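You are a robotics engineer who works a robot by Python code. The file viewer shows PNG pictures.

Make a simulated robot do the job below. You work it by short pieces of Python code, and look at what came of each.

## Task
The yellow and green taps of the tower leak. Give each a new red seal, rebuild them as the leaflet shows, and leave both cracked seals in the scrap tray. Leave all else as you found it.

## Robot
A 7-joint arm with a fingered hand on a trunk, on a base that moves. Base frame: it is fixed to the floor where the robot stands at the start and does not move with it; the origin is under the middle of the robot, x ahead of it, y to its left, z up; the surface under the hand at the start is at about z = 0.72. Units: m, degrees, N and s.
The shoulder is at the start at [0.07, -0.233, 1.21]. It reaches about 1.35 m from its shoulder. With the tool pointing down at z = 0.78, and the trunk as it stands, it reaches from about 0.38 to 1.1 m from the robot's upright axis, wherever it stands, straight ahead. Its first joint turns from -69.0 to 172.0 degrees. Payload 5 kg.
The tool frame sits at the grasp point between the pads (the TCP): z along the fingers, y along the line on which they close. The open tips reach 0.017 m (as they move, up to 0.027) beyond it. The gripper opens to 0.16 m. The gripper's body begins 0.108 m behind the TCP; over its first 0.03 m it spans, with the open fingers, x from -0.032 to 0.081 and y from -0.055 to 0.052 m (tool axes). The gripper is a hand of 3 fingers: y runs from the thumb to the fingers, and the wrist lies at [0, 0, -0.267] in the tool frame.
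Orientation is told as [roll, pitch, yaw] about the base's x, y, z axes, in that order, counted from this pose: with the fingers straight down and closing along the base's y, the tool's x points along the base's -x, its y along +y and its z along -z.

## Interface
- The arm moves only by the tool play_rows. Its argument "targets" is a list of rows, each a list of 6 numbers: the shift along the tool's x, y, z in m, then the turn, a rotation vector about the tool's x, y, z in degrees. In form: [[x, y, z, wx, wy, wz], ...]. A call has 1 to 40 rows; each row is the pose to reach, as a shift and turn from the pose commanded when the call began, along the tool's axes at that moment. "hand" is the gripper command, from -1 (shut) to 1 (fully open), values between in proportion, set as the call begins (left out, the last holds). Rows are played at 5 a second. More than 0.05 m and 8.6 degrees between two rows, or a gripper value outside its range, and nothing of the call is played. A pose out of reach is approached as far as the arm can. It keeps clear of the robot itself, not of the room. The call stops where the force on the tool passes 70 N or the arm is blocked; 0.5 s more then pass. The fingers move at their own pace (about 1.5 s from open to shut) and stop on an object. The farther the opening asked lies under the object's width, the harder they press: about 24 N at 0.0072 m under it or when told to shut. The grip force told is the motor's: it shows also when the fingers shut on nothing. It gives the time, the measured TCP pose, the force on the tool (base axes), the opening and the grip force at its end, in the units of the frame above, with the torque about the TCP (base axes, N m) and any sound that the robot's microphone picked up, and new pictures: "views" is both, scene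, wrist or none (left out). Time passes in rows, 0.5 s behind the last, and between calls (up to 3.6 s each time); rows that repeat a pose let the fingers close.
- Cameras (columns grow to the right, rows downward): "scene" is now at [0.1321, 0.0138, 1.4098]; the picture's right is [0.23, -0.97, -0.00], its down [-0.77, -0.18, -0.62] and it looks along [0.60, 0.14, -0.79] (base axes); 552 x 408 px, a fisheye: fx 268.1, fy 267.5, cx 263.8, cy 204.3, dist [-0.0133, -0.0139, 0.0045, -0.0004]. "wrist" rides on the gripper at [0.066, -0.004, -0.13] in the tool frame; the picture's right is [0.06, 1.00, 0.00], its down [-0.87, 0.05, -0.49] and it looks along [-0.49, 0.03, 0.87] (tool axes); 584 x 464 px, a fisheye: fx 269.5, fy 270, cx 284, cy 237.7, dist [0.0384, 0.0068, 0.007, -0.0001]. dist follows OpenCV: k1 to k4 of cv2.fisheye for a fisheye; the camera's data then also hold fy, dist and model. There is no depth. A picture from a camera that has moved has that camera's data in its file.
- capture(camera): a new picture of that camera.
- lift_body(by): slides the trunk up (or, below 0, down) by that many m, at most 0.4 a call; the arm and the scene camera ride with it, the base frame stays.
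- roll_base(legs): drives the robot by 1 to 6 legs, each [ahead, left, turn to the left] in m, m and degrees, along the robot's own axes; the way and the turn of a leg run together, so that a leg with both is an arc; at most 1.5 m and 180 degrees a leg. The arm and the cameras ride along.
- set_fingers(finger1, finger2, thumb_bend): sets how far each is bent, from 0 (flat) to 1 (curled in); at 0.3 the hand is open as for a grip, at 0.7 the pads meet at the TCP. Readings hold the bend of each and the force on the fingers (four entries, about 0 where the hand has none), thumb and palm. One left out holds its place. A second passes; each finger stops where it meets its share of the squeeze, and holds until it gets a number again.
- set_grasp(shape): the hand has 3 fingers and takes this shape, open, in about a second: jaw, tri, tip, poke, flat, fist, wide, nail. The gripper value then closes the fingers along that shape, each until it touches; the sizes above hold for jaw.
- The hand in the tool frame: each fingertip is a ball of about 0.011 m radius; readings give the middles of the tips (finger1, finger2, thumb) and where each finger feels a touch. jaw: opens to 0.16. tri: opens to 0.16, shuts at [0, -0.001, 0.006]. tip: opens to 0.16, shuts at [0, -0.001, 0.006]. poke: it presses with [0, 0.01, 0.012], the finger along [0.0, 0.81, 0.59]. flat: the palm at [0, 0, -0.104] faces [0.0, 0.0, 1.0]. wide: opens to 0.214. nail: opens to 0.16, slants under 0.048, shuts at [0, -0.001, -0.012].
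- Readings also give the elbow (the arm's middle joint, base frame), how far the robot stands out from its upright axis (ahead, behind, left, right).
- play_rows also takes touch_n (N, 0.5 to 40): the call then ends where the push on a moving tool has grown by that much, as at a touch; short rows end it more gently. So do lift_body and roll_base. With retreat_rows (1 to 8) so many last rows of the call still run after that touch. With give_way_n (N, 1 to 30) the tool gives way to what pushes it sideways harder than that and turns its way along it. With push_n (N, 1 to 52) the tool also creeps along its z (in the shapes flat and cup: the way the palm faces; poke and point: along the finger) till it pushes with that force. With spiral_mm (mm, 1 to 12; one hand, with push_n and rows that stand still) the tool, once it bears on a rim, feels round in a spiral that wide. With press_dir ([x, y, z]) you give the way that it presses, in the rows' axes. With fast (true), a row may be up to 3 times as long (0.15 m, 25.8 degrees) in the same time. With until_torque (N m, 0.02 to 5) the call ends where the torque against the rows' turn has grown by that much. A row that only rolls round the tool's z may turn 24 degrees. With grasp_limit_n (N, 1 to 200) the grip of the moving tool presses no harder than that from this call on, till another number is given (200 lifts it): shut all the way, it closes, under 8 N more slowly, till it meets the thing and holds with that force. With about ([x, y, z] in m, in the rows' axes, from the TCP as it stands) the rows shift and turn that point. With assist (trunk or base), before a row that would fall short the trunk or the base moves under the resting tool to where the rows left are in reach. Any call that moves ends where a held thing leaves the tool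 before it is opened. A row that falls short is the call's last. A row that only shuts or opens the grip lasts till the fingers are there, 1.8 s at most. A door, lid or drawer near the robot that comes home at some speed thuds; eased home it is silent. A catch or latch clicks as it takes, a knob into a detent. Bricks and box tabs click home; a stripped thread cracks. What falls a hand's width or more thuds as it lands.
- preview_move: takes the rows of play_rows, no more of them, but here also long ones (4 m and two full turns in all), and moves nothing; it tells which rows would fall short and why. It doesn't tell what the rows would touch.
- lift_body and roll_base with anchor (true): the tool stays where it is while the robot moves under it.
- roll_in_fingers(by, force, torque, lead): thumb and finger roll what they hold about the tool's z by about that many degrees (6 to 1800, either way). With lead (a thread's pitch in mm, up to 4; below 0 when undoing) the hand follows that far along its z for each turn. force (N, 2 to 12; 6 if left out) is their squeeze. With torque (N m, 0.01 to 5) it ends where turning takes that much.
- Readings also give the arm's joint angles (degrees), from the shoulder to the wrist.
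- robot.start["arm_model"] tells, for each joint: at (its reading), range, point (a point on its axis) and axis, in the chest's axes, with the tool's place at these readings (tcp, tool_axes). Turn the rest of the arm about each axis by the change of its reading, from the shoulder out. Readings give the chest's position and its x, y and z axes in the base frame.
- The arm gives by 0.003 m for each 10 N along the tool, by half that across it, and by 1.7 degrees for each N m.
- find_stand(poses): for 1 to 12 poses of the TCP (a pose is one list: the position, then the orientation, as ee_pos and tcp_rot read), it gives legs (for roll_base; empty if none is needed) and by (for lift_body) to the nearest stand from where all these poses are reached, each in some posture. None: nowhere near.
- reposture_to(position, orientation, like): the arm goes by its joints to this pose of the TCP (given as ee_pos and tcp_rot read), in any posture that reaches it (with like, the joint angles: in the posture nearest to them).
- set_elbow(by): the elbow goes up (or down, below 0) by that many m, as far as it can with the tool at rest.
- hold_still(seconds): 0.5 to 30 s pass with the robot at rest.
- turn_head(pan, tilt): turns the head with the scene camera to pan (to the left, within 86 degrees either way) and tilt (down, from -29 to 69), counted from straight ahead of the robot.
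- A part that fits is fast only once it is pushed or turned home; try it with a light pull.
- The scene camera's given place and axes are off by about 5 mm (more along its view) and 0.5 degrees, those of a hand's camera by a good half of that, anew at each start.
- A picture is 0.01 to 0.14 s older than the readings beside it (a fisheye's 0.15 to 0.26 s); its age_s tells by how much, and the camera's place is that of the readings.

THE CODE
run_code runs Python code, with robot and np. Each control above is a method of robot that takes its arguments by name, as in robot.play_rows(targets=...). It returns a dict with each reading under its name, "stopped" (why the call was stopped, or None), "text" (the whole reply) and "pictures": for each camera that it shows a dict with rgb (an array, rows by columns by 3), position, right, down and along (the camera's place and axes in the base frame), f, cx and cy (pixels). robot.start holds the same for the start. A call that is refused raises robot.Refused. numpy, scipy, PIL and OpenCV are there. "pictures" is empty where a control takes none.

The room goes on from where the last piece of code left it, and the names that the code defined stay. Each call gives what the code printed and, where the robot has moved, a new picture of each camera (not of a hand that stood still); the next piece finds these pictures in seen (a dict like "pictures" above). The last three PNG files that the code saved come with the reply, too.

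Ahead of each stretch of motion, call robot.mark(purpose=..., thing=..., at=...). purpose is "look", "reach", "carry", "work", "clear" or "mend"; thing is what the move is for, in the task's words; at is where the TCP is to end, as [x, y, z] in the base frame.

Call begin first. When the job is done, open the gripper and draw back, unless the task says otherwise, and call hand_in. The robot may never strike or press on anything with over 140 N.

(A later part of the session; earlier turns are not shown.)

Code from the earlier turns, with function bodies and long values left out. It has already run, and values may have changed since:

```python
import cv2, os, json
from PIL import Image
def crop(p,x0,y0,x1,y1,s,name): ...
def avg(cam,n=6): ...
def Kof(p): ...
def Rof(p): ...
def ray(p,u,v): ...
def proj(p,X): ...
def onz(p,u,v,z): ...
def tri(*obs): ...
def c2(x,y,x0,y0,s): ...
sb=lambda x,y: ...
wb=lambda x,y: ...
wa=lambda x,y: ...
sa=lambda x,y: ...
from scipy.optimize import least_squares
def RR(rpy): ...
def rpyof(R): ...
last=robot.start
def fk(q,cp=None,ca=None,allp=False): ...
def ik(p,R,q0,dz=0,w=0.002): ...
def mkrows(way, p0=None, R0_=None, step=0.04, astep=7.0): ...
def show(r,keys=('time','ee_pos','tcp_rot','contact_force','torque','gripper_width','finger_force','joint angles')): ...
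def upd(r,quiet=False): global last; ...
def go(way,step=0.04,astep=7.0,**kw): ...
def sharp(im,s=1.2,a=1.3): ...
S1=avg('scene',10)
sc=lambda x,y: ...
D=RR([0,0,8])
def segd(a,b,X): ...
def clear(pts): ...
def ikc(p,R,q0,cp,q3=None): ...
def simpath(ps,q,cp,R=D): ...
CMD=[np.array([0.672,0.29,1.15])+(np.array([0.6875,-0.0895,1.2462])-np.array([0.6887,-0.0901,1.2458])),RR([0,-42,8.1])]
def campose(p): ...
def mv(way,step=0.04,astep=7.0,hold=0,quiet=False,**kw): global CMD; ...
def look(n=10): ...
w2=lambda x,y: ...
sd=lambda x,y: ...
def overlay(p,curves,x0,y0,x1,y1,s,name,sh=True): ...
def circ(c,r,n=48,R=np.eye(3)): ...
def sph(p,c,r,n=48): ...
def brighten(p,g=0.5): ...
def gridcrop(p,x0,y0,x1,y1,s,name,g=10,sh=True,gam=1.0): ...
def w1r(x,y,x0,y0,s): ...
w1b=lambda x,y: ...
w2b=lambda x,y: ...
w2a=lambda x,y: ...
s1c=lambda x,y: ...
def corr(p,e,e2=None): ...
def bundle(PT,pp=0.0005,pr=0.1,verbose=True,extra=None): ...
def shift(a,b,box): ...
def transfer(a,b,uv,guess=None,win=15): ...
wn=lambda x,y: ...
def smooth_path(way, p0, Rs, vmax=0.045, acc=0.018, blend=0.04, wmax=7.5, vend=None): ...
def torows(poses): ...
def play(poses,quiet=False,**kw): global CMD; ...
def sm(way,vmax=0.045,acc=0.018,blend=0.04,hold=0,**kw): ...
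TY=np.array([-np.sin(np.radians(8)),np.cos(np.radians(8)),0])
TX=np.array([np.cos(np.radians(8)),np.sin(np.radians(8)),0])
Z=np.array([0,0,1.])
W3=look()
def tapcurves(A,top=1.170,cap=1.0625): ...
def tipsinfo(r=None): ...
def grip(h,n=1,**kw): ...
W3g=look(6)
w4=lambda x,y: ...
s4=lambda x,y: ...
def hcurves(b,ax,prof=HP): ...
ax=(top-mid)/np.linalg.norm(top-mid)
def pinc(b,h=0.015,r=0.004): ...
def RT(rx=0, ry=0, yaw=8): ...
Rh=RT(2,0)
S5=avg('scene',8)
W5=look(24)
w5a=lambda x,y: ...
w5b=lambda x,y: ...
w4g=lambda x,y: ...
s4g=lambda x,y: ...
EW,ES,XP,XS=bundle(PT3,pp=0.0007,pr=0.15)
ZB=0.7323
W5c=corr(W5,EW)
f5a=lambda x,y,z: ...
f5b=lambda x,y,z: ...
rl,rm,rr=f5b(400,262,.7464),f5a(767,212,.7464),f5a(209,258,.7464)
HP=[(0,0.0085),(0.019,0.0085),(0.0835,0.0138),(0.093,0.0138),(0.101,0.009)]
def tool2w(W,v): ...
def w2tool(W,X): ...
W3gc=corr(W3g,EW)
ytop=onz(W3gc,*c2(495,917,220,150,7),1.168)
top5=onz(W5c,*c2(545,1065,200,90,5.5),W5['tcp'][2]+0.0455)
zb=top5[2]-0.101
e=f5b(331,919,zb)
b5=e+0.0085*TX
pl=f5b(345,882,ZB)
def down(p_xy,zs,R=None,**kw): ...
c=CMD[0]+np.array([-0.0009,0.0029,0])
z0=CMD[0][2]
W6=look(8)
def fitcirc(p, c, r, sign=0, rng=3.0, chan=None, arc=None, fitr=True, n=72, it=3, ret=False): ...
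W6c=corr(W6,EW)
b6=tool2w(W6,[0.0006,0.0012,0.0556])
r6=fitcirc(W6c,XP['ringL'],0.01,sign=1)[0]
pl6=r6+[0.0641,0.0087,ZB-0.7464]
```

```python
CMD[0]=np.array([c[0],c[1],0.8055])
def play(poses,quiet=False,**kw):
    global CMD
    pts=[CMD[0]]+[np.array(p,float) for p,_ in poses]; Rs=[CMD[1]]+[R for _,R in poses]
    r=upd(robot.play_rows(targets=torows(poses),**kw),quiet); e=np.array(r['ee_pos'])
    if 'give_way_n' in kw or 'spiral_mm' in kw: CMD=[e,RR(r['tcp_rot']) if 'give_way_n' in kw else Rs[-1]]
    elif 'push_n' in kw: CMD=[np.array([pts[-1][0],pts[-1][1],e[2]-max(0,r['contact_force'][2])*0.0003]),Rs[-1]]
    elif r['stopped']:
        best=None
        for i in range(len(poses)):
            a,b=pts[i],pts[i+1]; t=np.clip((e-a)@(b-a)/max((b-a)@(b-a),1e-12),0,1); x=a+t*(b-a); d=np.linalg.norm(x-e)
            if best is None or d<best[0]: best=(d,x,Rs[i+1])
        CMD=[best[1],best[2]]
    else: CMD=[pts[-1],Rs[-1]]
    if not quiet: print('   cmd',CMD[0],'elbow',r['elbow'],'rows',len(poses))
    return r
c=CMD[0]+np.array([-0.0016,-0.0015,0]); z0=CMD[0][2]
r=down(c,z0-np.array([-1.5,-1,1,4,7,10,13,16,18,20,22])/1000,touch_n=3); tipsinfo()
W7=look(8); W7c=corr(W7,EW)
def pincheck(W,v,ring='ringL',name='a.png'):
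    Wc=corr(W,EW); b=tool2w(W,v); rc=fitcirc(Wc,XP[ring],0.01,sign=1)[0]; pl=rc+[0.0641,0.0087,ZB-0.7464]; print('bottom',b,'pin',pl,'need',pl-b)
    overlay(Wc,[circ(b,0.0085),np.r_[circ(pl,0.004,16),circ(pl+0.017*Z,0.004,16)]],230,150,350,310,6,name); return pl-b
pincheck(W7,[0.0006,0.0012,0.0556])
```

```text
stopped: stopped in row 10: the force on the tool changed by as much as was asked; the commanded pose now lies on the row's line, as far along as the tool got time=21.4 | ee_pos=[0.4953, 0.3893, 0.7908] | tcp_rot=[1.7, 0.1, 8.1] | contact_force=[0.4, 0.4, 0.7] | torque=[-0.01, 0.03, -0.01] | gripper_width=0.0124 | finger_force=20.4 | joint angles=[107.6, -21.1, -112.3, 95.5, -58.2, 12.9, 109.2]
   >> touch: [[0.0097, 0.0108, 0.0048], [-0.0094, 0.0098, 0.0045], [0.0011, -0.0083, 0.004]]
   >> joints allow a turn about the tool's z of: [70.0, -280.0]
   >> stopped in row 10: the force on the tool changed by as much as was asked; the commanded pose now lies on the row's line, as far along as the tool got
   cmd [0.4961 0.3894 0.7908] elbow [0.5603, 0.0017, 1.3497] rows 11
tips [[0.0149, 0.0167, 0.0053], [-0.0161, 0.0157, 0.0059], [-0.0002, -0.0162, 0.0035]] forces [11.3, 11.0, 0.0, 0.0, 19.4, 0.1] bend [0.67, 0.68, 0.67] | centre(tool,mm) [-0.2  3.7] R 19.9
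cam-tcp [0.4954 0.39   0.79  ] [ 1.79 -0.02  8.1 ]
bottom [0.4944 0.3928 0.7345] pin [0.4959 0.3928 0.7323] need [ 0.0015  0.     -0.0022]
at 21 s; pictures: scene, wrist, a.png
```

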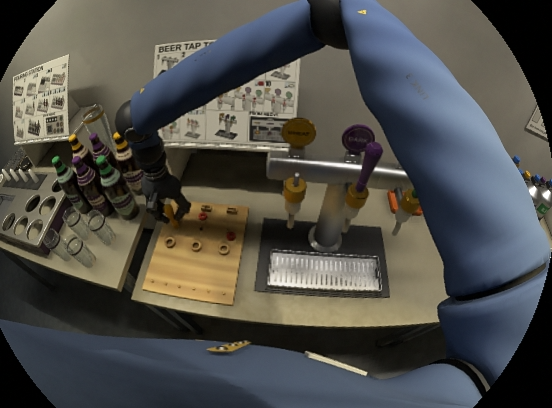

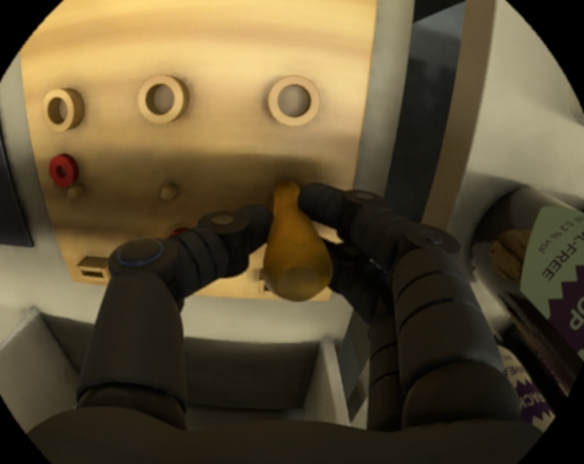

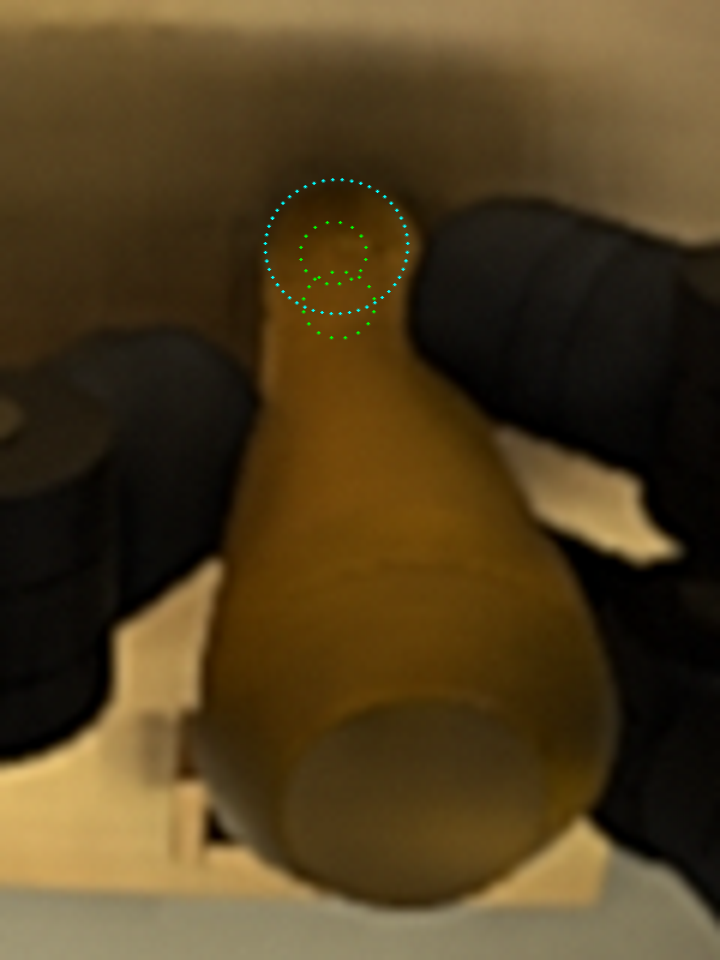

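```python
P_Yh=dict(cmd=CMD[0].copy(),R=CMD[1].copy(),ee=np.array(last['ee_pos']),W=W7)
robot.mark(purpose='clear',thing='yellow handle',at=[CMD[0][0],CMD[0][1],0.875])
r=grip(-0.25)
Wr=look(6)
AY=np.array([0.456,0.0389,0]); AG=np.array([0.4867,-0.1970,0])
capY=AY-0.002*TY+0.0005*TX+1.052*Z
robot.mark(purpose='reach',thing='brass cap of the yellow tap',at=list(capY))
up=CMD[0].copy(); up[2]=0.90
r=sm([(up,Rh,0.03),(np.array([0.46,0.24,1.12]),D,0.07),(capY+0.085*Z,D,0.035),(capY,D)],hold=1)
W8=look(); S8=avg('scene',4)
def capcurves(A,zt=1.060): 
    A=np.array([A[0],A[1],0]); return [np.r_[circ(A+zt*Z,0.0195,60),circ(A+(zt-0.03)*Z,0.0195,60),circ(A+1.0865*Z,0.003,16)]]
overlay(corr(W8,EW),capcurves(AY),200,150,380,310,6,'a.png'); gridcrop(Wr,200,110,380,320,4,'b.png',gam=0.7)
```

```text
stopped: None time=22.8 | ee_pos=[0.4953, 0.3893, 0.7906] | tcp_rot=[1.7, 0.1, 8.1] | contact_force=[0.3, -0.2, 0.2] | torque=[-0.02, 0.01, 0.02] | gripper_width=0.0601 | finger_force=0.0 | joint angles=[107.6, -21.1, -112.3, 95.5, -58.2, 12.9, 109.2]
   >> mean force: [0.14, 0.07, 0.5]
   >> joints allow a turn about the tool's z of: [70.0, -280.0]
   cmd [0.4961 0.3894 0.7908] elbow [0.5603, 0.0017, 1.3497] rows 1
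tips [[0.0144, 0.0394, 0.0056], [-0.0152, 0.0397, 0.0054], [-0.0001, -0.0415, 0.0036]] forces [0.1, 0.0, 0.0, 0.0, 0.0, 0.0] bend [0.55, 0.55, 0.55] | centre(tool,mm) [-0.8  0.4] R 41.9
cam-tcp [0.4953 0.3899 0.7898] [ 1.77 -0.03  8.1 ]
stopped: None time=27.4 | ee_pos=[0.4558, 0.0384, 1.0522] | tcp_rot=[-0.2, 0.2, 8.1] | contact_force=[0.3, -0.7, -1.0] | torque=[0.02, 0.01, -0.02] | gripper_width=0.0601 | finger_force=0.0 | joint angles=[127.8, 18.0, -98.6, 134.3, -66.5, 27.9, 111.2]
   >> joints allow a turn about the tool's z of: [60.0, -280.0]
   cmd [0.4568 0.037  1.052 ] elbow [0.504, -0.373, 1.54] rows 19
cam-tcp [0.4548 0.0388 1.0513] [-0.26  0.14  8.02]
at 27 s; pictures: scene, wrist, a.png, b.png
```

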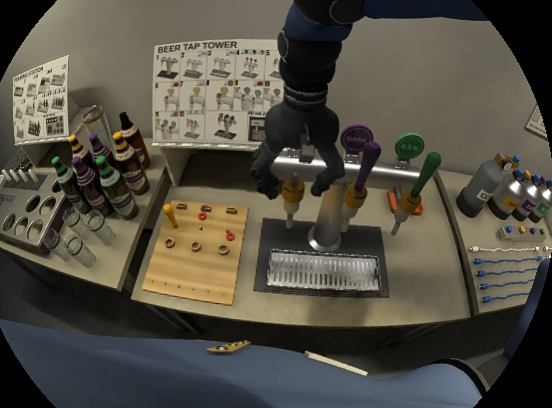

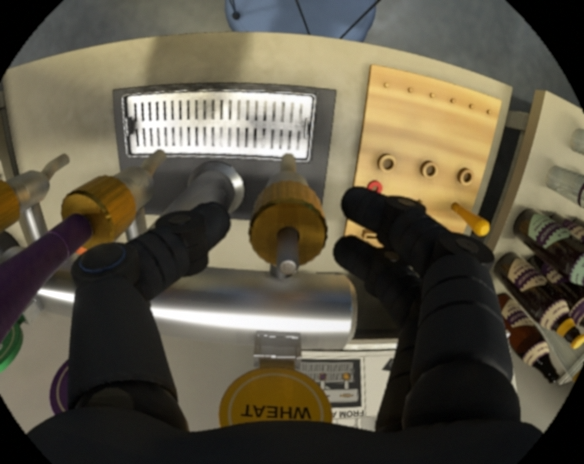

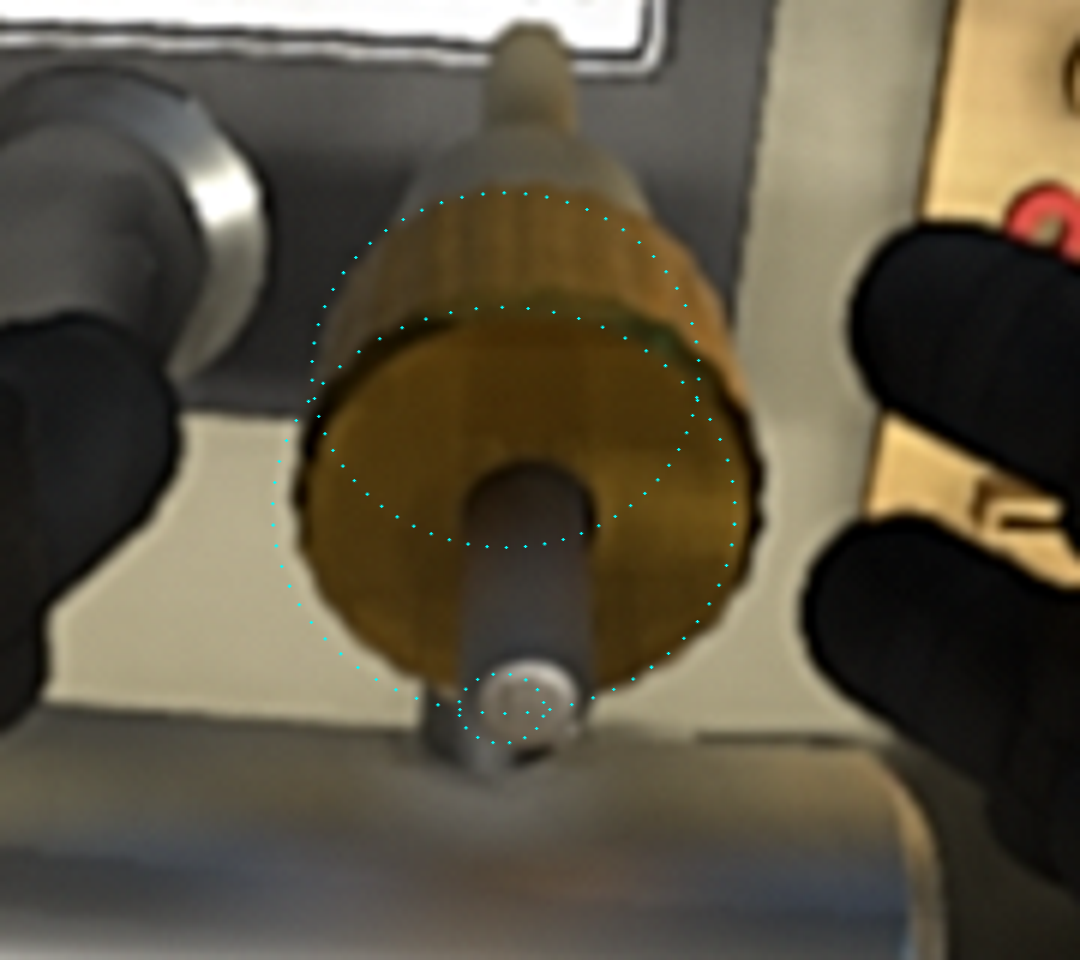

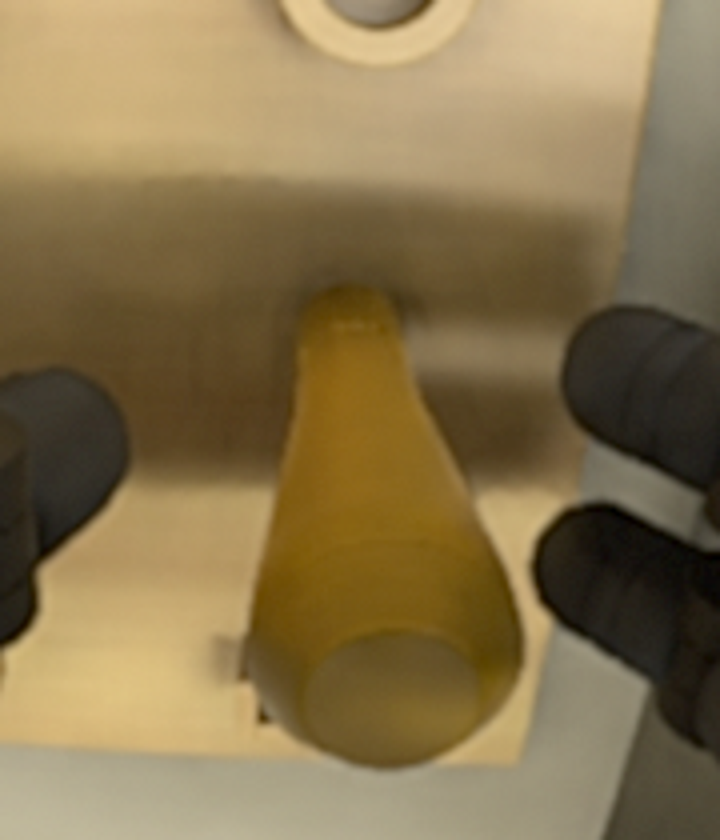

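```python
W8c=corr(W8,EW)
tip=onz(W8c,*c2(527,704,200,150,6),1.0865); print('tip',tip,w2tool(W8,tip))
cc=onz(W8c,*c2(528,498,200,150,6),1.060); fc=fitcirc(W8c,cc,0.0195,rng=1.5); print('cap',cc,fc,w2tool(W8,fc[0]))
r=grip(-1,grasp_limit_n=22)
W8g=look(6); G_Yc=dict(cmd=CMD[0].copy(),ee=np.array(last['ee_pos']),W=W8g)
p0=CMD[0].copy()
robot.mark(purpose='work',thing='brass cap of the yellow tap',at=list(p0+0.014*Z))
r=play([(p0+Z*d,D) for d in (0.002,0.005,0.008,0.011,0.014)],touch_n=18); tipsinfo()
```

```text
tip [0.4552 0.0406 1.0865] [-0.0006  0.0015 -0.0352]
cap [0.4532 0.0404 1.06  ] (array([0.4542, 0.0407, 1.06  ]), np.float64(0.019858173613222497), np.float64(0.11789778879705641)) [ 0.0003  0.0019 -0.0087]
stopped: None time=29.1 | ee_pos=[0.4558, 0.0387, 1.0523] | tcp_rot=[-0.1, 0.2, 8.1] | contact_force=[-0.7, 1.4, -0.3] | torque=[0.03, 0.0, 0.04] | gripper_width=0.0355 | finger_force=13.1 | joint angles=[127.8, 18.1, -98.6, 134.3, -66.5, 27.9, 111.2]
   >> mean force: [-0.05, 0.29, 0.09]
   >> touch: [[0.01, 0.0185, 0.0054], [-0.0117, 0.0178, 0.0055], [0.0, -0.0205, 0.0053]]
   >> joints allow a turn about the tool's z of: [60.0, -280.0]
   cmd [0.4568 0.037  1.052 ] elbow [0.504, -0.373, 1.54] rows 1
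tips [[0.015, 0.0264, 0.0064], [-0.0151, 0.0256, 0.0058], [0.0001, -0.031, 0.0044]] forces [1.4, 1.4, 0.1, 0.0, 2.0, 0.1] bend [0.62, 0.62, 0.6] | centre(tool,mm) [ 0.7 -0.5] R 30.5
cam-tcp [0.4548 0.0391 1.0515] [-0.22  0.14  8.04]
stopped: stopped in row 5: the force on the tool changed by as much as was asked; the commanded pose now lies on the row's line, as far along as the tool got time=30.6 | ee_pos=[0.4547, 0.0383, 1.0539] | tcp_rot=[-0.1, 0.2, 8.1] | contact_force=[0.9, 0.7, -2.5] | torque=[0.03, 0.01, 0.04] | gripper_width=0.0326 | finger_force=21.9 | joint angles=[128.2, 18.2, -98.7, 134.3, -66.2, 28.1, 111.2]
   >> touch: [[0.0102, 0.0191, 0.007], [-0.0105, 0.0193, 0.0057], [0.0, -0.0199, 0.0041]]
   >> joints allow a turn about the tool's z of: [60.0, -280.0]
   >> stopped in row 5: the force on the tool changed by as much as was asked; the commanded pose now lies on the row's line, as far along as the tool got
   cmd [0.4568 0.037  1.0539] elbow [0.5027, -0.3736, 1.5419] rows 5
tips [[0.0154, 0.0254, 0.007], [-0.0154, 0.0251, 0.0061], [0.0, -0.0287, 0.0034]] forces [13.2, 12.5, 0.1, 0.1, 21.2, 0.0] bend [0.63, 0.63, 0.61] | centre(tool,mm) [0.2 0.5] R 29.2
at 31 s; pictures: scene, wrist
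```

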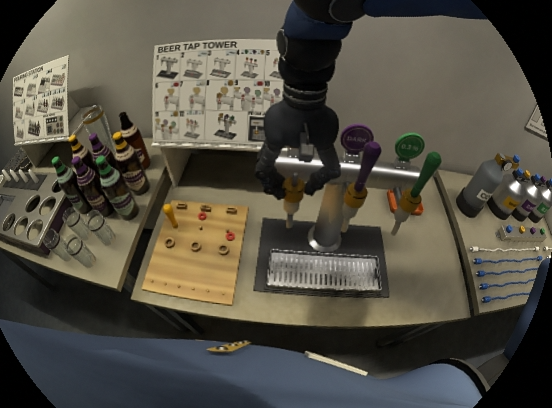

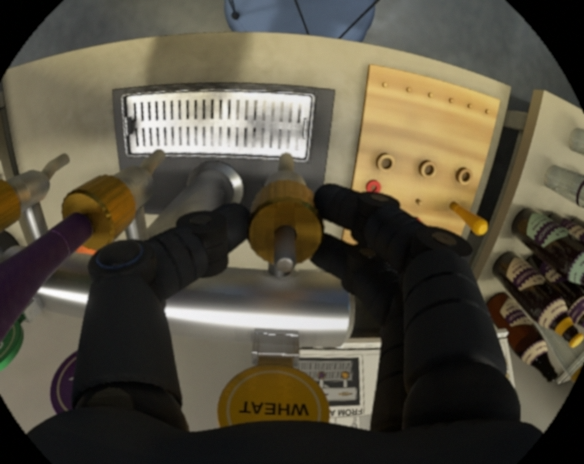

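```python
p1=CMD[0].copy()
r=play([(p1+Z*d,D) for d in (0.003,0.006,0.008,0.010,0.012,0.014,0.016)],touch_n=27,grasp_limit_n=30); tipsinfo()
W9=look(6); gridcrop(W9,200,150,380,310,6,'a.png')
```

```text
stopped: None time=32.3 | ee_pos=[0.4539, 0.0383, 1.0641] | tcp_rot=[-0.3, 0.3, 8.1] | contact_force=[-1.1, -0.1, -20.5] | torque=[-0.06, 0.03, 0.04] | gripper_width=0.0284 | finger_force=24.6 | joint angles=[128.9, 18.4, -98.1, 133.9, -66.8, 29.5, 110.7]
   >> touch: [[0.0108, 0.0198, 0.0085], [-0.0103, 0.0186, 0.0068], [0.001, -0.0192, 0.0051]]
   >> joints allow a turn about the tool's z of: [60.0, -280.0]
   cmd [0.4568 0.037  1.0699] elbow [0.4931, -0.3761, 1.5476] rows 7
tips [[0.0144, 0.0246, 0.0085], [-0.015, 0.0251, 0.0079], [0.0001, -0.0281, 0.0048]] forces [13.9, 11.0, 0.1, 0.0, 19.9, 0.0] bend [0.62, 0.63, 0.62] | centre(tool,mm) [-0.7  0.4] R 28.5
cam-tcp [0.4561 0.0391 1.0639] [-0.31  0.14  8.04]
at 32 s; pictures: scene, wrist, a.png
```

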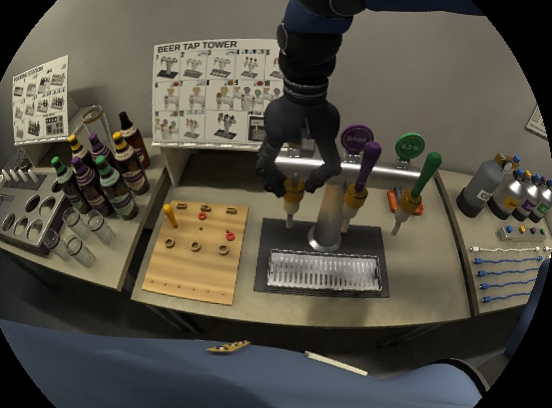

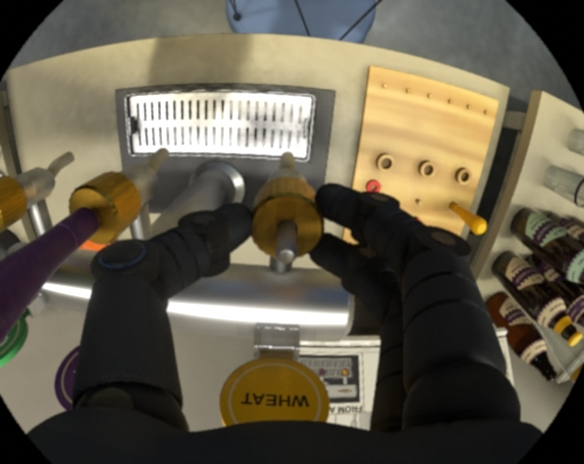

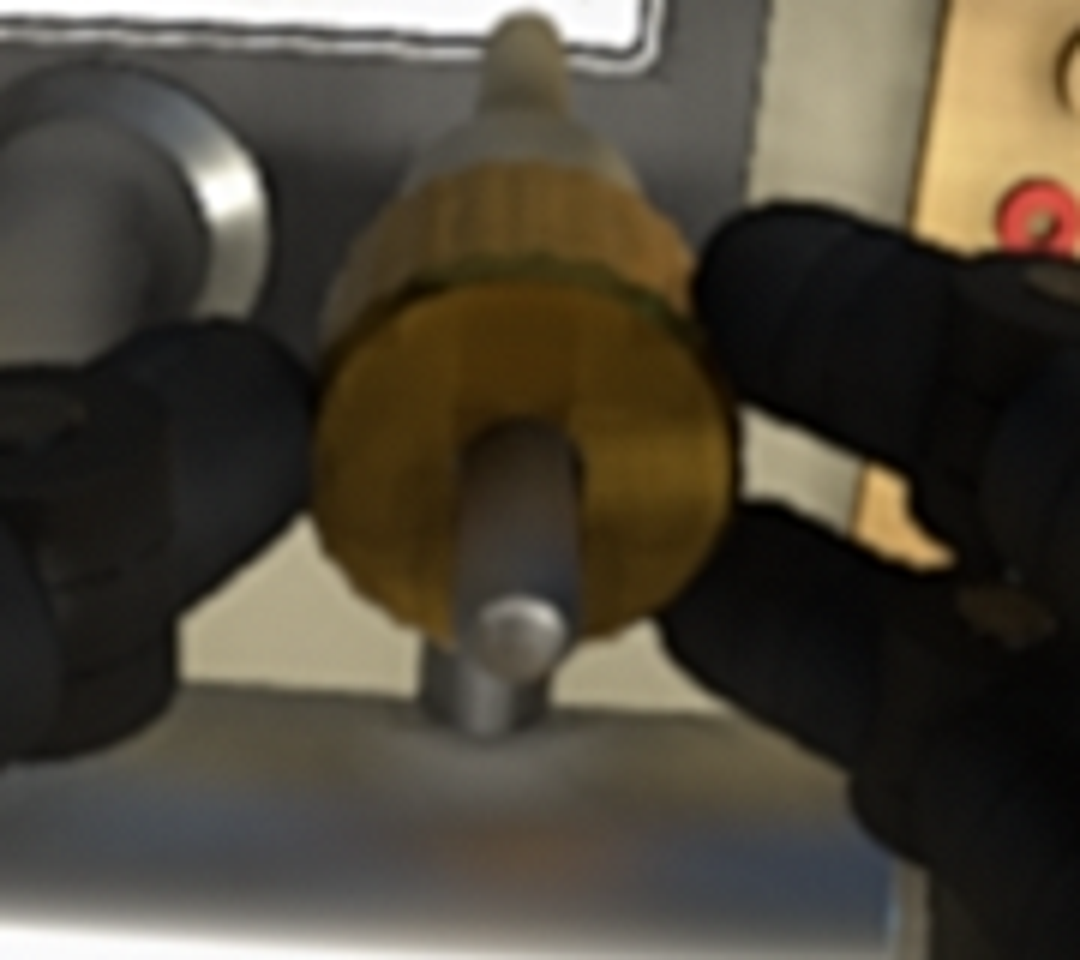

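```python
robot.mark(purpose='work',thing='brass cap of the yellow tap',at=list(capY))
g=capY.copy(); g[2]=1.0505
r=play([(np.array([g[0],g[1],z]),D) for z in (1.063,1.058,1.053,1.0505)],hand=-0.45,quiet=True)
r=grip(-1,n=3,grasp_limit_n=30)
def twist(y0,y1,p,dz=0,st=8,**kw):
    n=max(1,int(np.ceil(abs(y1-y0)/st)))
    global CMD
    r=play([(p+Z*dz*(i+1)/n,RT(0,0,y0+(y1-y0)*(i+1)/n)) for i in range(n)],**kw)
    if r['stopped']: CMD=[np.array([p[0],p[1],CMD[0][2]]),RT(0,0,r['tcp_rot'][2])]
    return r
r=twist(8,38,g,st=6,until_torque=0.35); tipsinfo()
W10=look(6); gridcrop(W10,200,150,380,310,6,'a.png')
```

```text
stopped: None time=35.4 | ee_pos=[0.4568, 0.0382, 1.0518] | tcp_rot=[-0.1, 0.2, 8.1] | contact_force=[0.9, -1.9, 0.4] | torque=[0.04, 0.03, 0.05] | gripper_width=0.0318 | finger_force=21.0 | joint angles=[127.7, 18.2, -98.6, 134.3, -66.7, 27.8, 111.0]
   >> mean force: [0.43, -0.32, 0.15]
   >> touch: [[0.0111, 0.0201, 0.006], [-0.0088, 0.0197, 0.0062], [0.0009, -0.0194, 0.005]]
   >> joints allow a turn about the tool's z of: [60.0, -280.0]
   cmd [0.4568 0.037  1.0505] elbow [0.5076, -0.3729, 1.5368] rows 3
tips [[0.0151, 0.0267, 0.0062], [-0.0156, 0.0249, 0.0067], [0.0, -0.0283, 0.0048]] forces [9.2, 7.7, 0.1, 0.1, 18.3, 0.1] bend [0.62, 0.63, 0.62] | centre(tool,mm) [1.2 0.9] R 29.3
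stopped: None time=37.3 | ee_pos=[0.4566, 0.0397, 1.052] | tcp_rot=[-0.1, 0.0, 37.5] | contact_force=[3.8, 1.1, -0.1] | torque=[0.02, 0.01, -0.27] | gripper_width=0.0317 | finger_force=24.2 | joint angles=[128.6, 18.0, -99.5, 134.4, -65.6, 27.7, 81.7]
   >> touch: [[0.0101, 0.0199, 0.0053], [-0.0111, 0.0181, 0.0052], [0.001, -0.0194, 0.0042]]
   >> joints allow a turn about the tool's z of: [90.0, -250.0]
   cmd [0.4568 0.037  1.0505] elbow [0.5022, -0.3716, 1.5449] rows 5
tips [[0.0149, 0.0258, 0.006], [-0.0149, 0.0233, 0.0065], [-0.0009, -0.0266, 0.0043]] forces [10.2, 15.7, 0.0, 0.1, 21.2, 0.0] bend [0.62, 0.63, 0.62] | centre(tool,mm) [2.  1.1] R 27.9
cam-tcp [0.4564 0.0395 1.0499] [-0.13 -0.06 37.47]
at 37 s; pictures: scene, wrist, a.png
```

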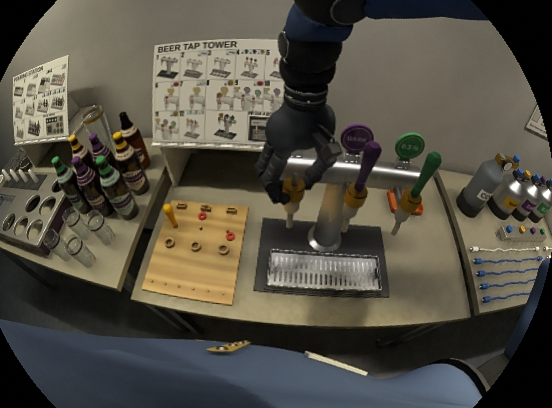

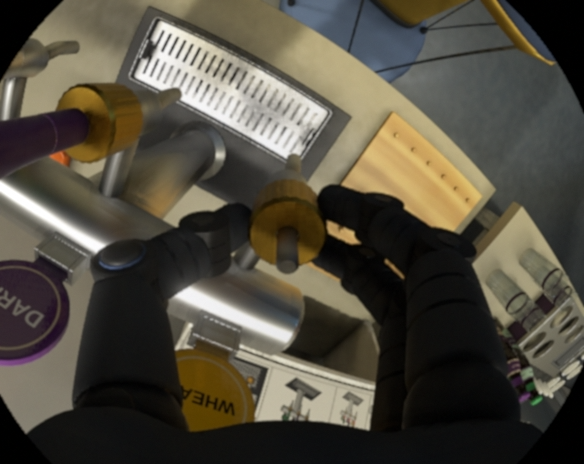

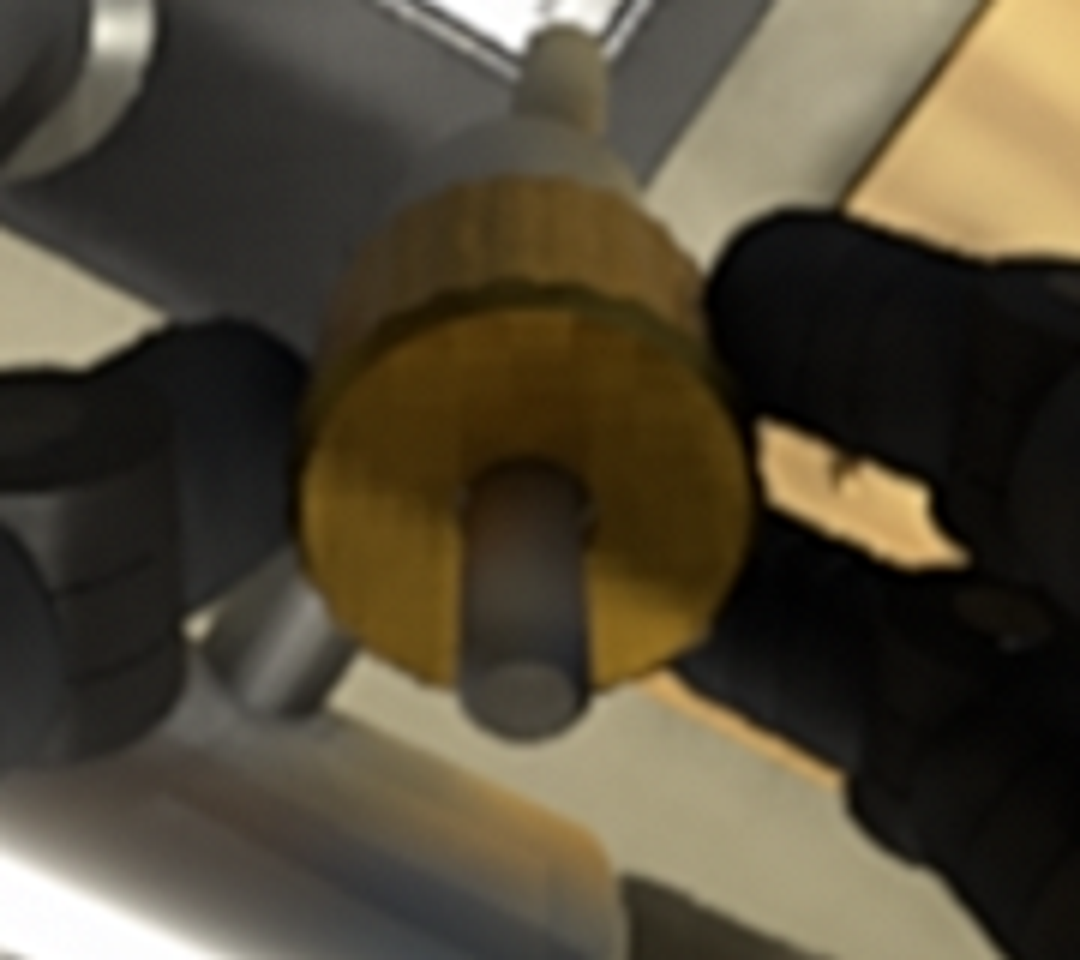

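```python
from scipy.ndimage import map_coordinates,gaussian_filter,gaussian_filter1d
W10=look(30)
def unwrap(W,c,r=0.0197,zs=(1.034,1.056),a0=100,a1=280):
    Wc=corr(W,EW); a=np.radians(np.arange(a0,a1,0.25)); z=np.linspace(zs[1],zs[0],40)
    X=np.stack([c[0]+r*np.cos(a)[None]+0*z[:,None],c[1]+r*np.sin(a)[None]+0*z[:,None],z[:,None]+0*a[None]],-1); uv=proj(Wc,X)
    g=W['rgb'].astype(np.float32).mean(2); return map_coordinates(g,[uv[...,1],uv[...,0]],order=3)
import matplotlib; matplotlib.use('Agg'); import matplotlib.pyplot as plt
fig,ax=plt.subplots(6,1,figsize=(14,10))
for i,(W,uv) in enumerate([(W8,(528,498)),(W9,(524,458)),(W10,(526,500))]):
    Wc=corr(W,EW); cc=onz(Wc,*c2(*uv,200,150,6),1.060); cc=fitcirc(Wc,cc,0.0198,rng=1.2,arc=[(-30,50),(150,250)] if i else None,fitr=False)[0]; print(cc)
    U=unwrap(W,cc); H=U-gaussian_filter1d(U,30,axis=1); ax[2*i].imshow(H,cmap='gray',extent=(100,280,0,10),vmin=-5,vmax=5,aspect='auto'); ax[2*i+1].plot(np.arange(100,280,0.25),H.mean(0)); ax[2*i+1].set_xlim(100,280); ax[2*i+1].set_ylim(-5,5); ax[2*i+1].set_xticks(range(100,281,10)); ax[2*i+1].grid()
plt.tight_layout(); plt.savefig('a.png'); plt.close()
```

```text
cam-tcp [0.4564 0.0395 1.0499] [-0.13 -0.06 37.47]
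Traceback (most recent call last):
  File "code36", line 8, in <module>
    import matplotlib; matplotlib.use('Agg'); import matplotlib.pyplot as plt
    ^^^^^^^^^^^^^^^^^
ModuleNotFoundError: No module named 'matplotlib'
at 37 s; pictures: none, as the robot has not moved
```

```python
def knurl(Ws,a0=100,a1=280,name='a.png'):
    rows=[]
    for W,cc in Ws:
        U=unwrap(W,cc,a0=a0,a1=a1); H=U-gaussian_filter1d(U,30,axis=1); im=np.clip(128+H*25,0,255).astype(np.uint8); im=cv2.resize(im,(im.shape[1]*2,120)); pl=np.full((140,im.shape[1]),255,np.uint8)
        for a in range(a0,a1,10): x=int((a-a0)*8); cv2.line(pl,(x,0),(x,139),200); cv2.putText(pl,str(a),(x+2,135),0,0.4,0)
        m=H.mean(0); cv2.polylines(pl,[np.int32(np.c_[np.arange(len(m))*2,np.clip(65-m*14,0,139)])],False,0); rows+=[im,pl]
    Image.fromarray(np.vstack(rows)).save(name)
Ws=[]
for i,(W,uv) in enumerate([(W8,(528,498)),(W9,(524,458)),(W10,(526,500))]):
    Wc=corr(W,EW); cc=onz(Wc,*c2(*uv,200,150,6),1.060); print(cc); Ws.append((W,cc))
knurl(Ws)
```

```text
[0.4532 0.0404 1.06  ]
[0.4571 0.041  1.06  ]
[0.4539 0.0395 1.06  ]
at 37 s; pictures: a.png
```

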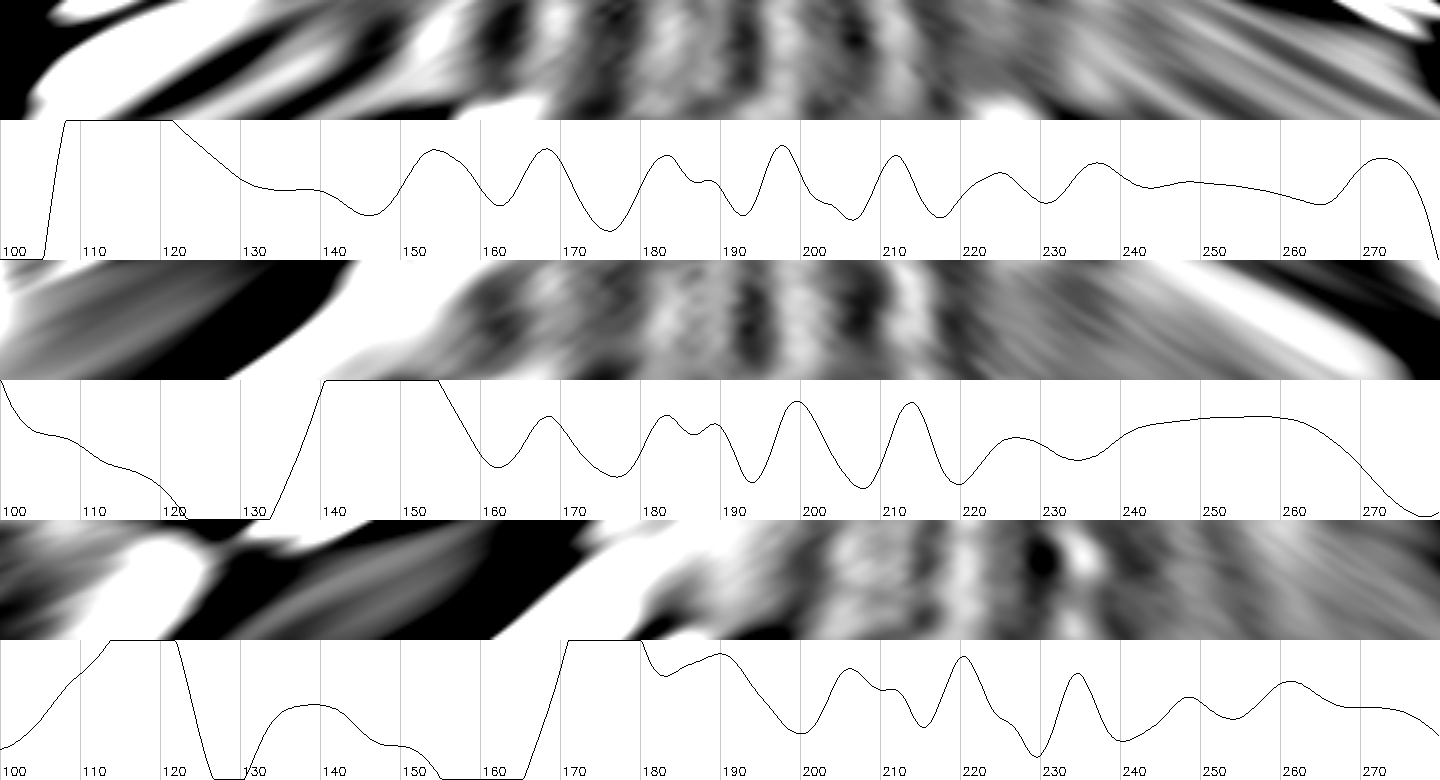

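```python
r=twist(38,105,g,dz=0.0005,st=10,until_torque=0.3); tipsinfo()
W11=look(20); gridcrop(W11,200,150,380,310,6,'a.png')
```

```text
stopped: None time=39.0 | ee_pos=[0.4553, 0.0406, 1.0517] | tcp_rot=[0.1, -0.4, 104.9] | contact_force=[2.3, 10.2, 0.9] | torque=[0.06, -0.02, -0.07] | gripper_width=0.0317 | finger_force=24.1 | joint angles=[130.4, 18.0, -101.4, 134.5, -63.0, 28.0, 14.6]
   >> touch: [[0.0098, 0.0197, 0.0061], [-0.0108, 0.0175, 0.0061], [0.001, -0.0186, 0.004]]
   >> joints allow a turn about the tool's z of: [150.0, -180.0]
   cmd [0.4568 0.037  1.051 ] elbow [0.4897, -0.37, 1.5559] rows 7
tips [[0.0149, 0.0258, 0.006], [-0.0159, 0.0249, 0.0058], [-0.0009, -0.0266, 0.0043]] forces [10.0, 14.7, 0.0, 0.0, 24.4, 0.0] bend [0.62, 0.63, 0.62] | centre(tool,mm) [0.2 1.7] R 28.3
cam-tcp [0.4567 0.0408 1.0504] [ -0.04  -0.34 104.82]
at 39 s; pictures: scene, wrist, a.png
```

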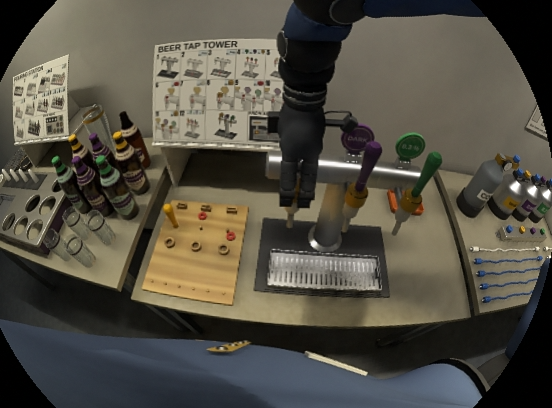

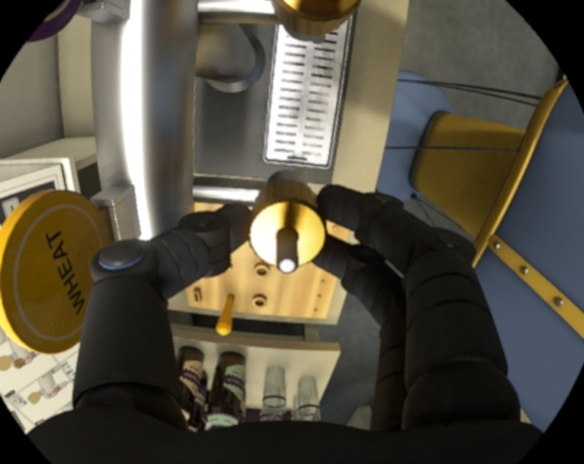

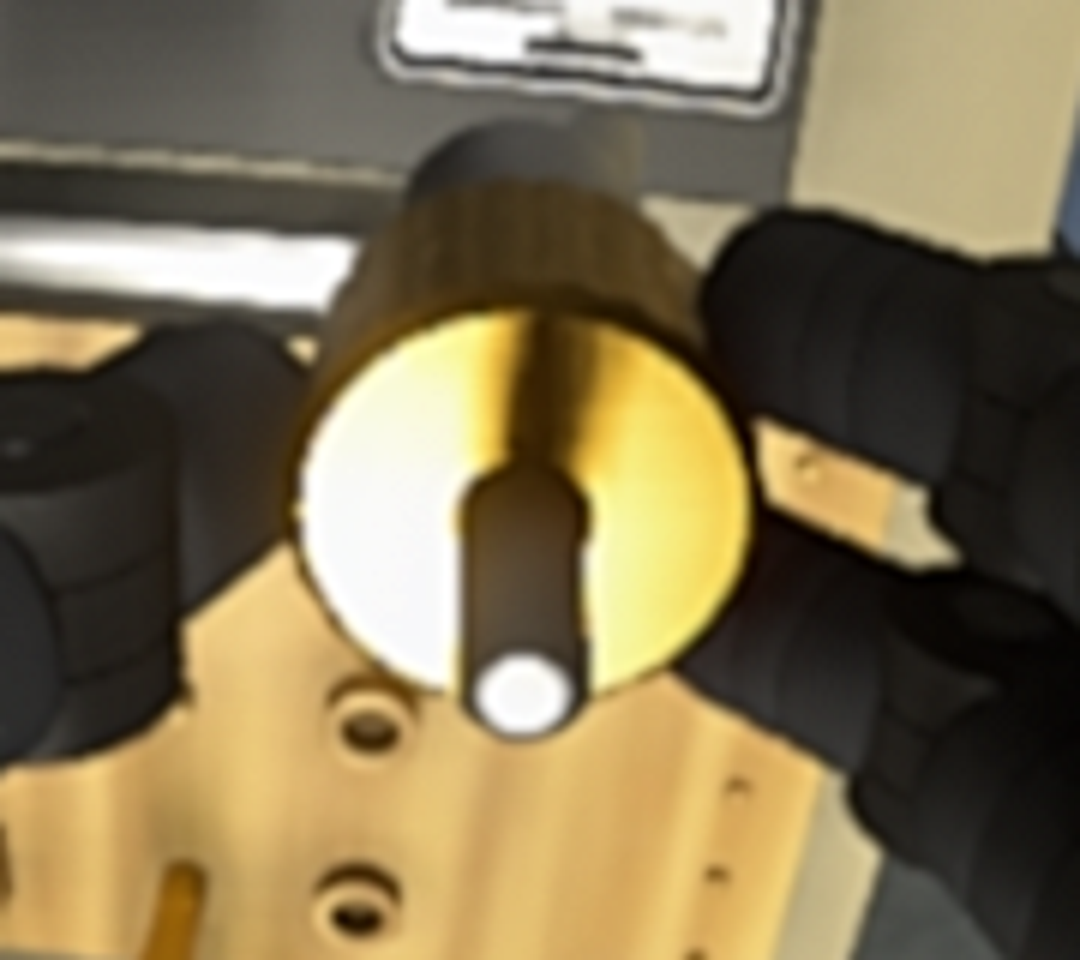

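```python
W11c=corr(W11,EW); W8c=corr(W8,EW)
b,res=tri((corr(W3,EW),*c2(712,822,100,120,4)),(W11c,52,266),(corr(S1,ES),*c2(268,172,260,110,7))); print(b,res,(b-AY)@TX,(b-AY)@TY)
Rb=np.array([TY,Z,TX]).T
overlay(W11c,[circ(b,0.033,60,Rb)],0,150,200,400,4,'a.png')
S11=avg('scene',6); gridcrop(S11,240,70,400,240,6,'b.png',gam=0.7)
```

```text
[0.5419 0.0499 1.1133] [array([0.4, 0.3]), array([ 6.4, -2.9]), array([ 0.1, -1.3])] 0.0865724548909589 -0.0011055182911336545
at 39 s; pictures: a.png, b.png
```

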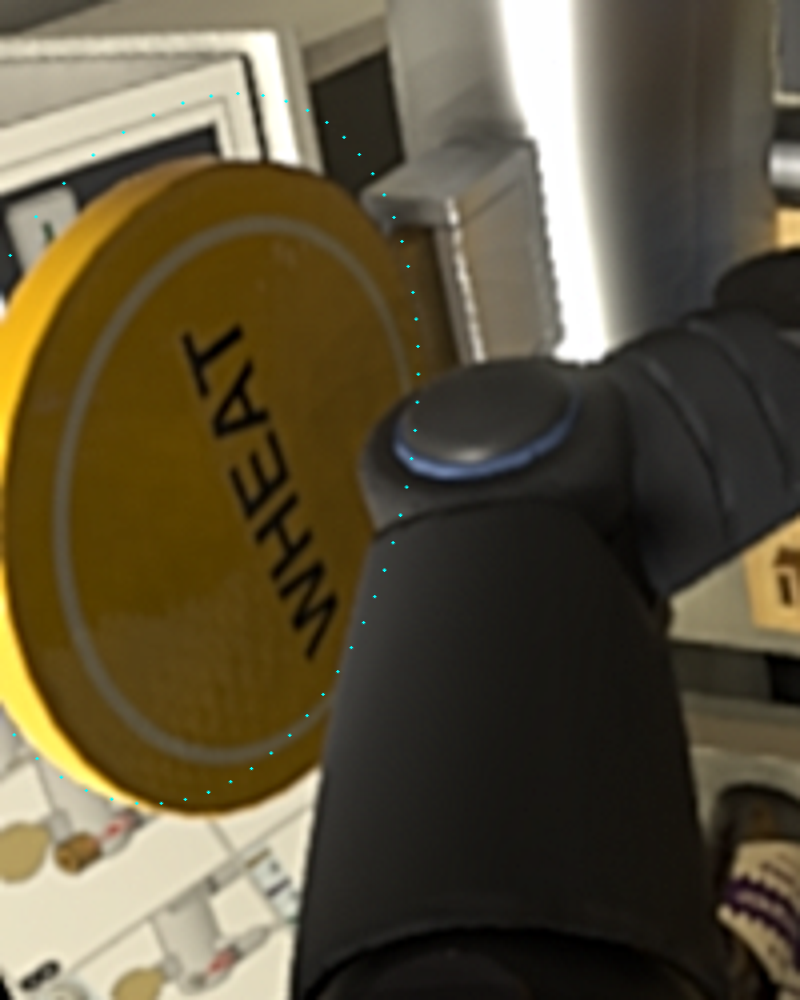

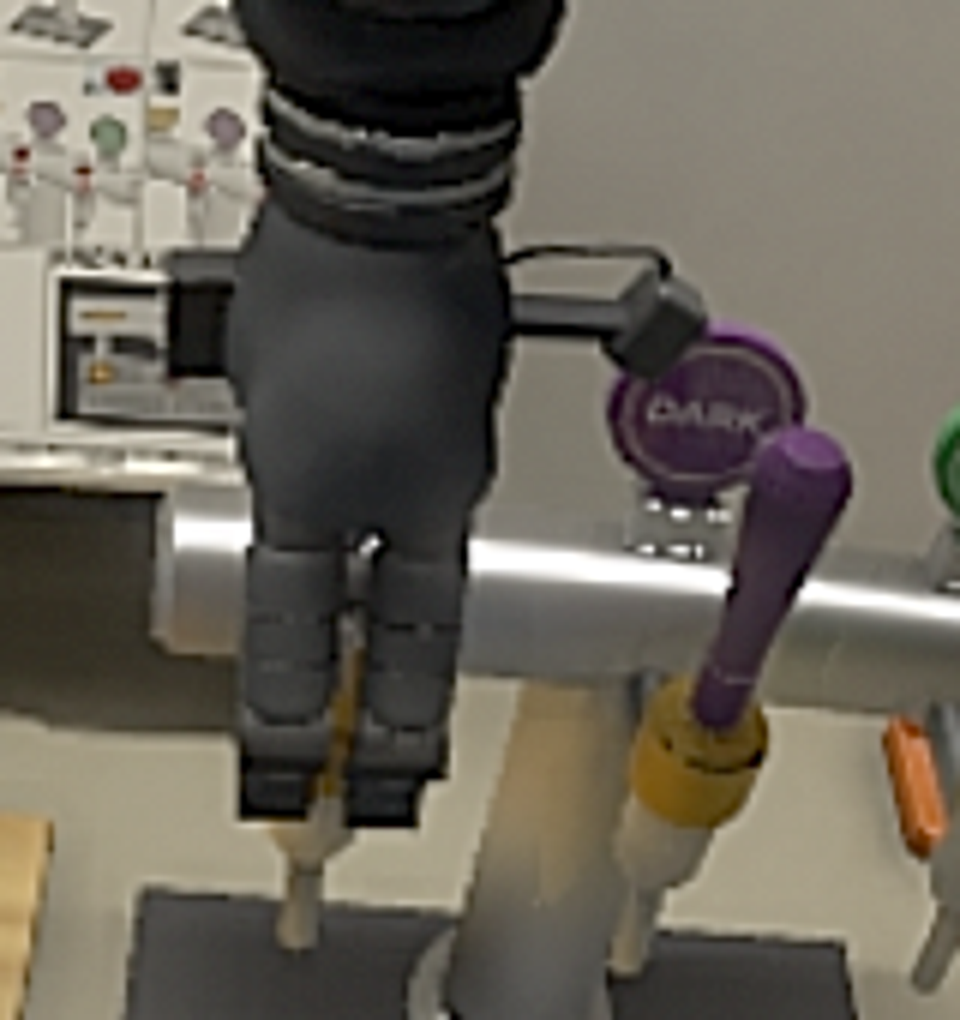

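```python
g2=g+np.array([0.0004,0.0018,0]); g2[2]=CMD[0][2]+0.0012
r=twist(105,275,g2,dz=0.0022,st=15,until_torque=0.35); tipsinfo()
W12=look(10); gridcrop(W12,200,150,380,310,6,'a.png')
```

```text
Traceback (most recent call last):
  File "code40", line 3, in <module>
    r=twist(105,275,g2,dz=0.0022,st=15,until_torque=0.35); tipsinfo()
  File "code35", line 9, in twist
    r=play([(p+Z*dz*(i+1)/n,RT(0,0,y0+(y1-y0)*(i+1)/n)) for i in range(n)],**kw)
  File "code31", line 6, in play
    r=upd(robot.play_rows(targets=torows(poses),**kw),quiet); e=np.array(r['ee_pos'])
          ~~~~~~~~~~~~~~~^^^^^^^^^^^^^^^^^^^^^^^^^^^^
Refused: row 1 steps farther than a row can; nothing moved
at 39 s; pictures: scene, wrist
```

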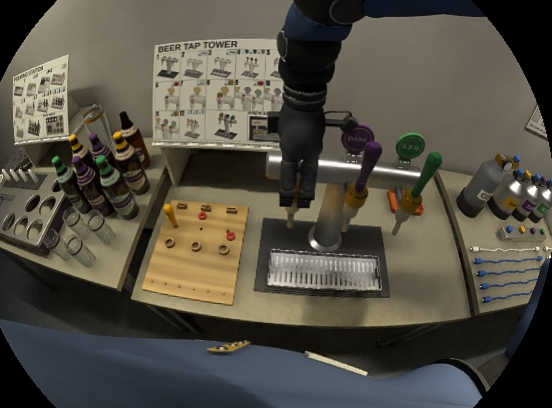

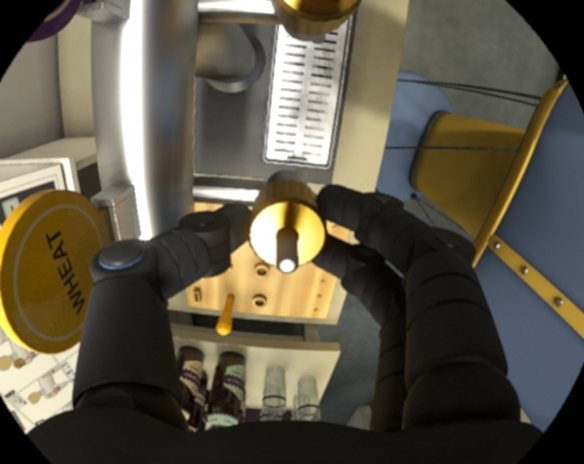

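```python
def twist(y0,y1,p,dz=0,st=15,first=7,tail=(),**kw):
    global CMD
    s=np.sign(y1-y0); ya=y0+s*min(first,abs(y1-y0)); n=int(np.ceil(abs(y1-ya)/st))
    ys=[ya]+[ya+(y1-ya)*(i+1)/n for i in range(n)]
    r=play([(p+Z*dz*(y-y0)/(y1-y0),RT(0,0,y)) for y in ys],**kw)
    if r['stopped']:
        y=r['tcp_rot'][2]; y+=360*np.round(((y0+y1)/2-y)/360); CMD=[p+Z*dz*(y-y0)/(y1-y0),RT(0,0,y)]; print('   yaw',y)
    return r
r=twist(105,275,g2,dz=0.0022,st=15,until_torque=0.35); tipsinfo()
W12=look(10); gridcrop(W12,200,150,380,310,6,'a.png')
```

```text
stopped: None time=41.7 | ee_pos=[0.4549, 0.0382, 1.0529] | tcp_rot=[-0.4, -0.2, -84.9] | contact_force=[-7.1, -4.2, -4.1] | torque=[-0.03, 0.0, -0.02] | gripper_width=0.0312 | finger_force=23.6 | joint angles=[135.2, 16.6, -106.5, 134.4, -57.2, 29.1, -155.1]
   >> touch: [[0.01, 0.0188, 0.0055], [-0.0101, 0.0163, 0.0066], [0.0003, -0.0201, 0.0056]]
   >> joints allow a turn about the tool's z of: [330.0, -10.0]
   cmd [0.4572 0.0388 1.0544] elbow [0.4634, -0.3597, 1.5888] rows 12
tips [[0.0155, 0.0246, 0.0051], [-0.0153, 0.0236, 0.0061], [0.0004, -0.0278, 0.0057]] forces [10.2, 12.1, 0.0, 0.1, 24.7, 0.0] bend [0.63, 0.64, 0.61] | centre(tool,mm) [0.9 0.4] R 28.2
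cam-tcp [0.454  0.0378 1.0529] [ -0.24  -0.35 -85.14]
at 42 s; pictures: scene, wrist, a.png
```

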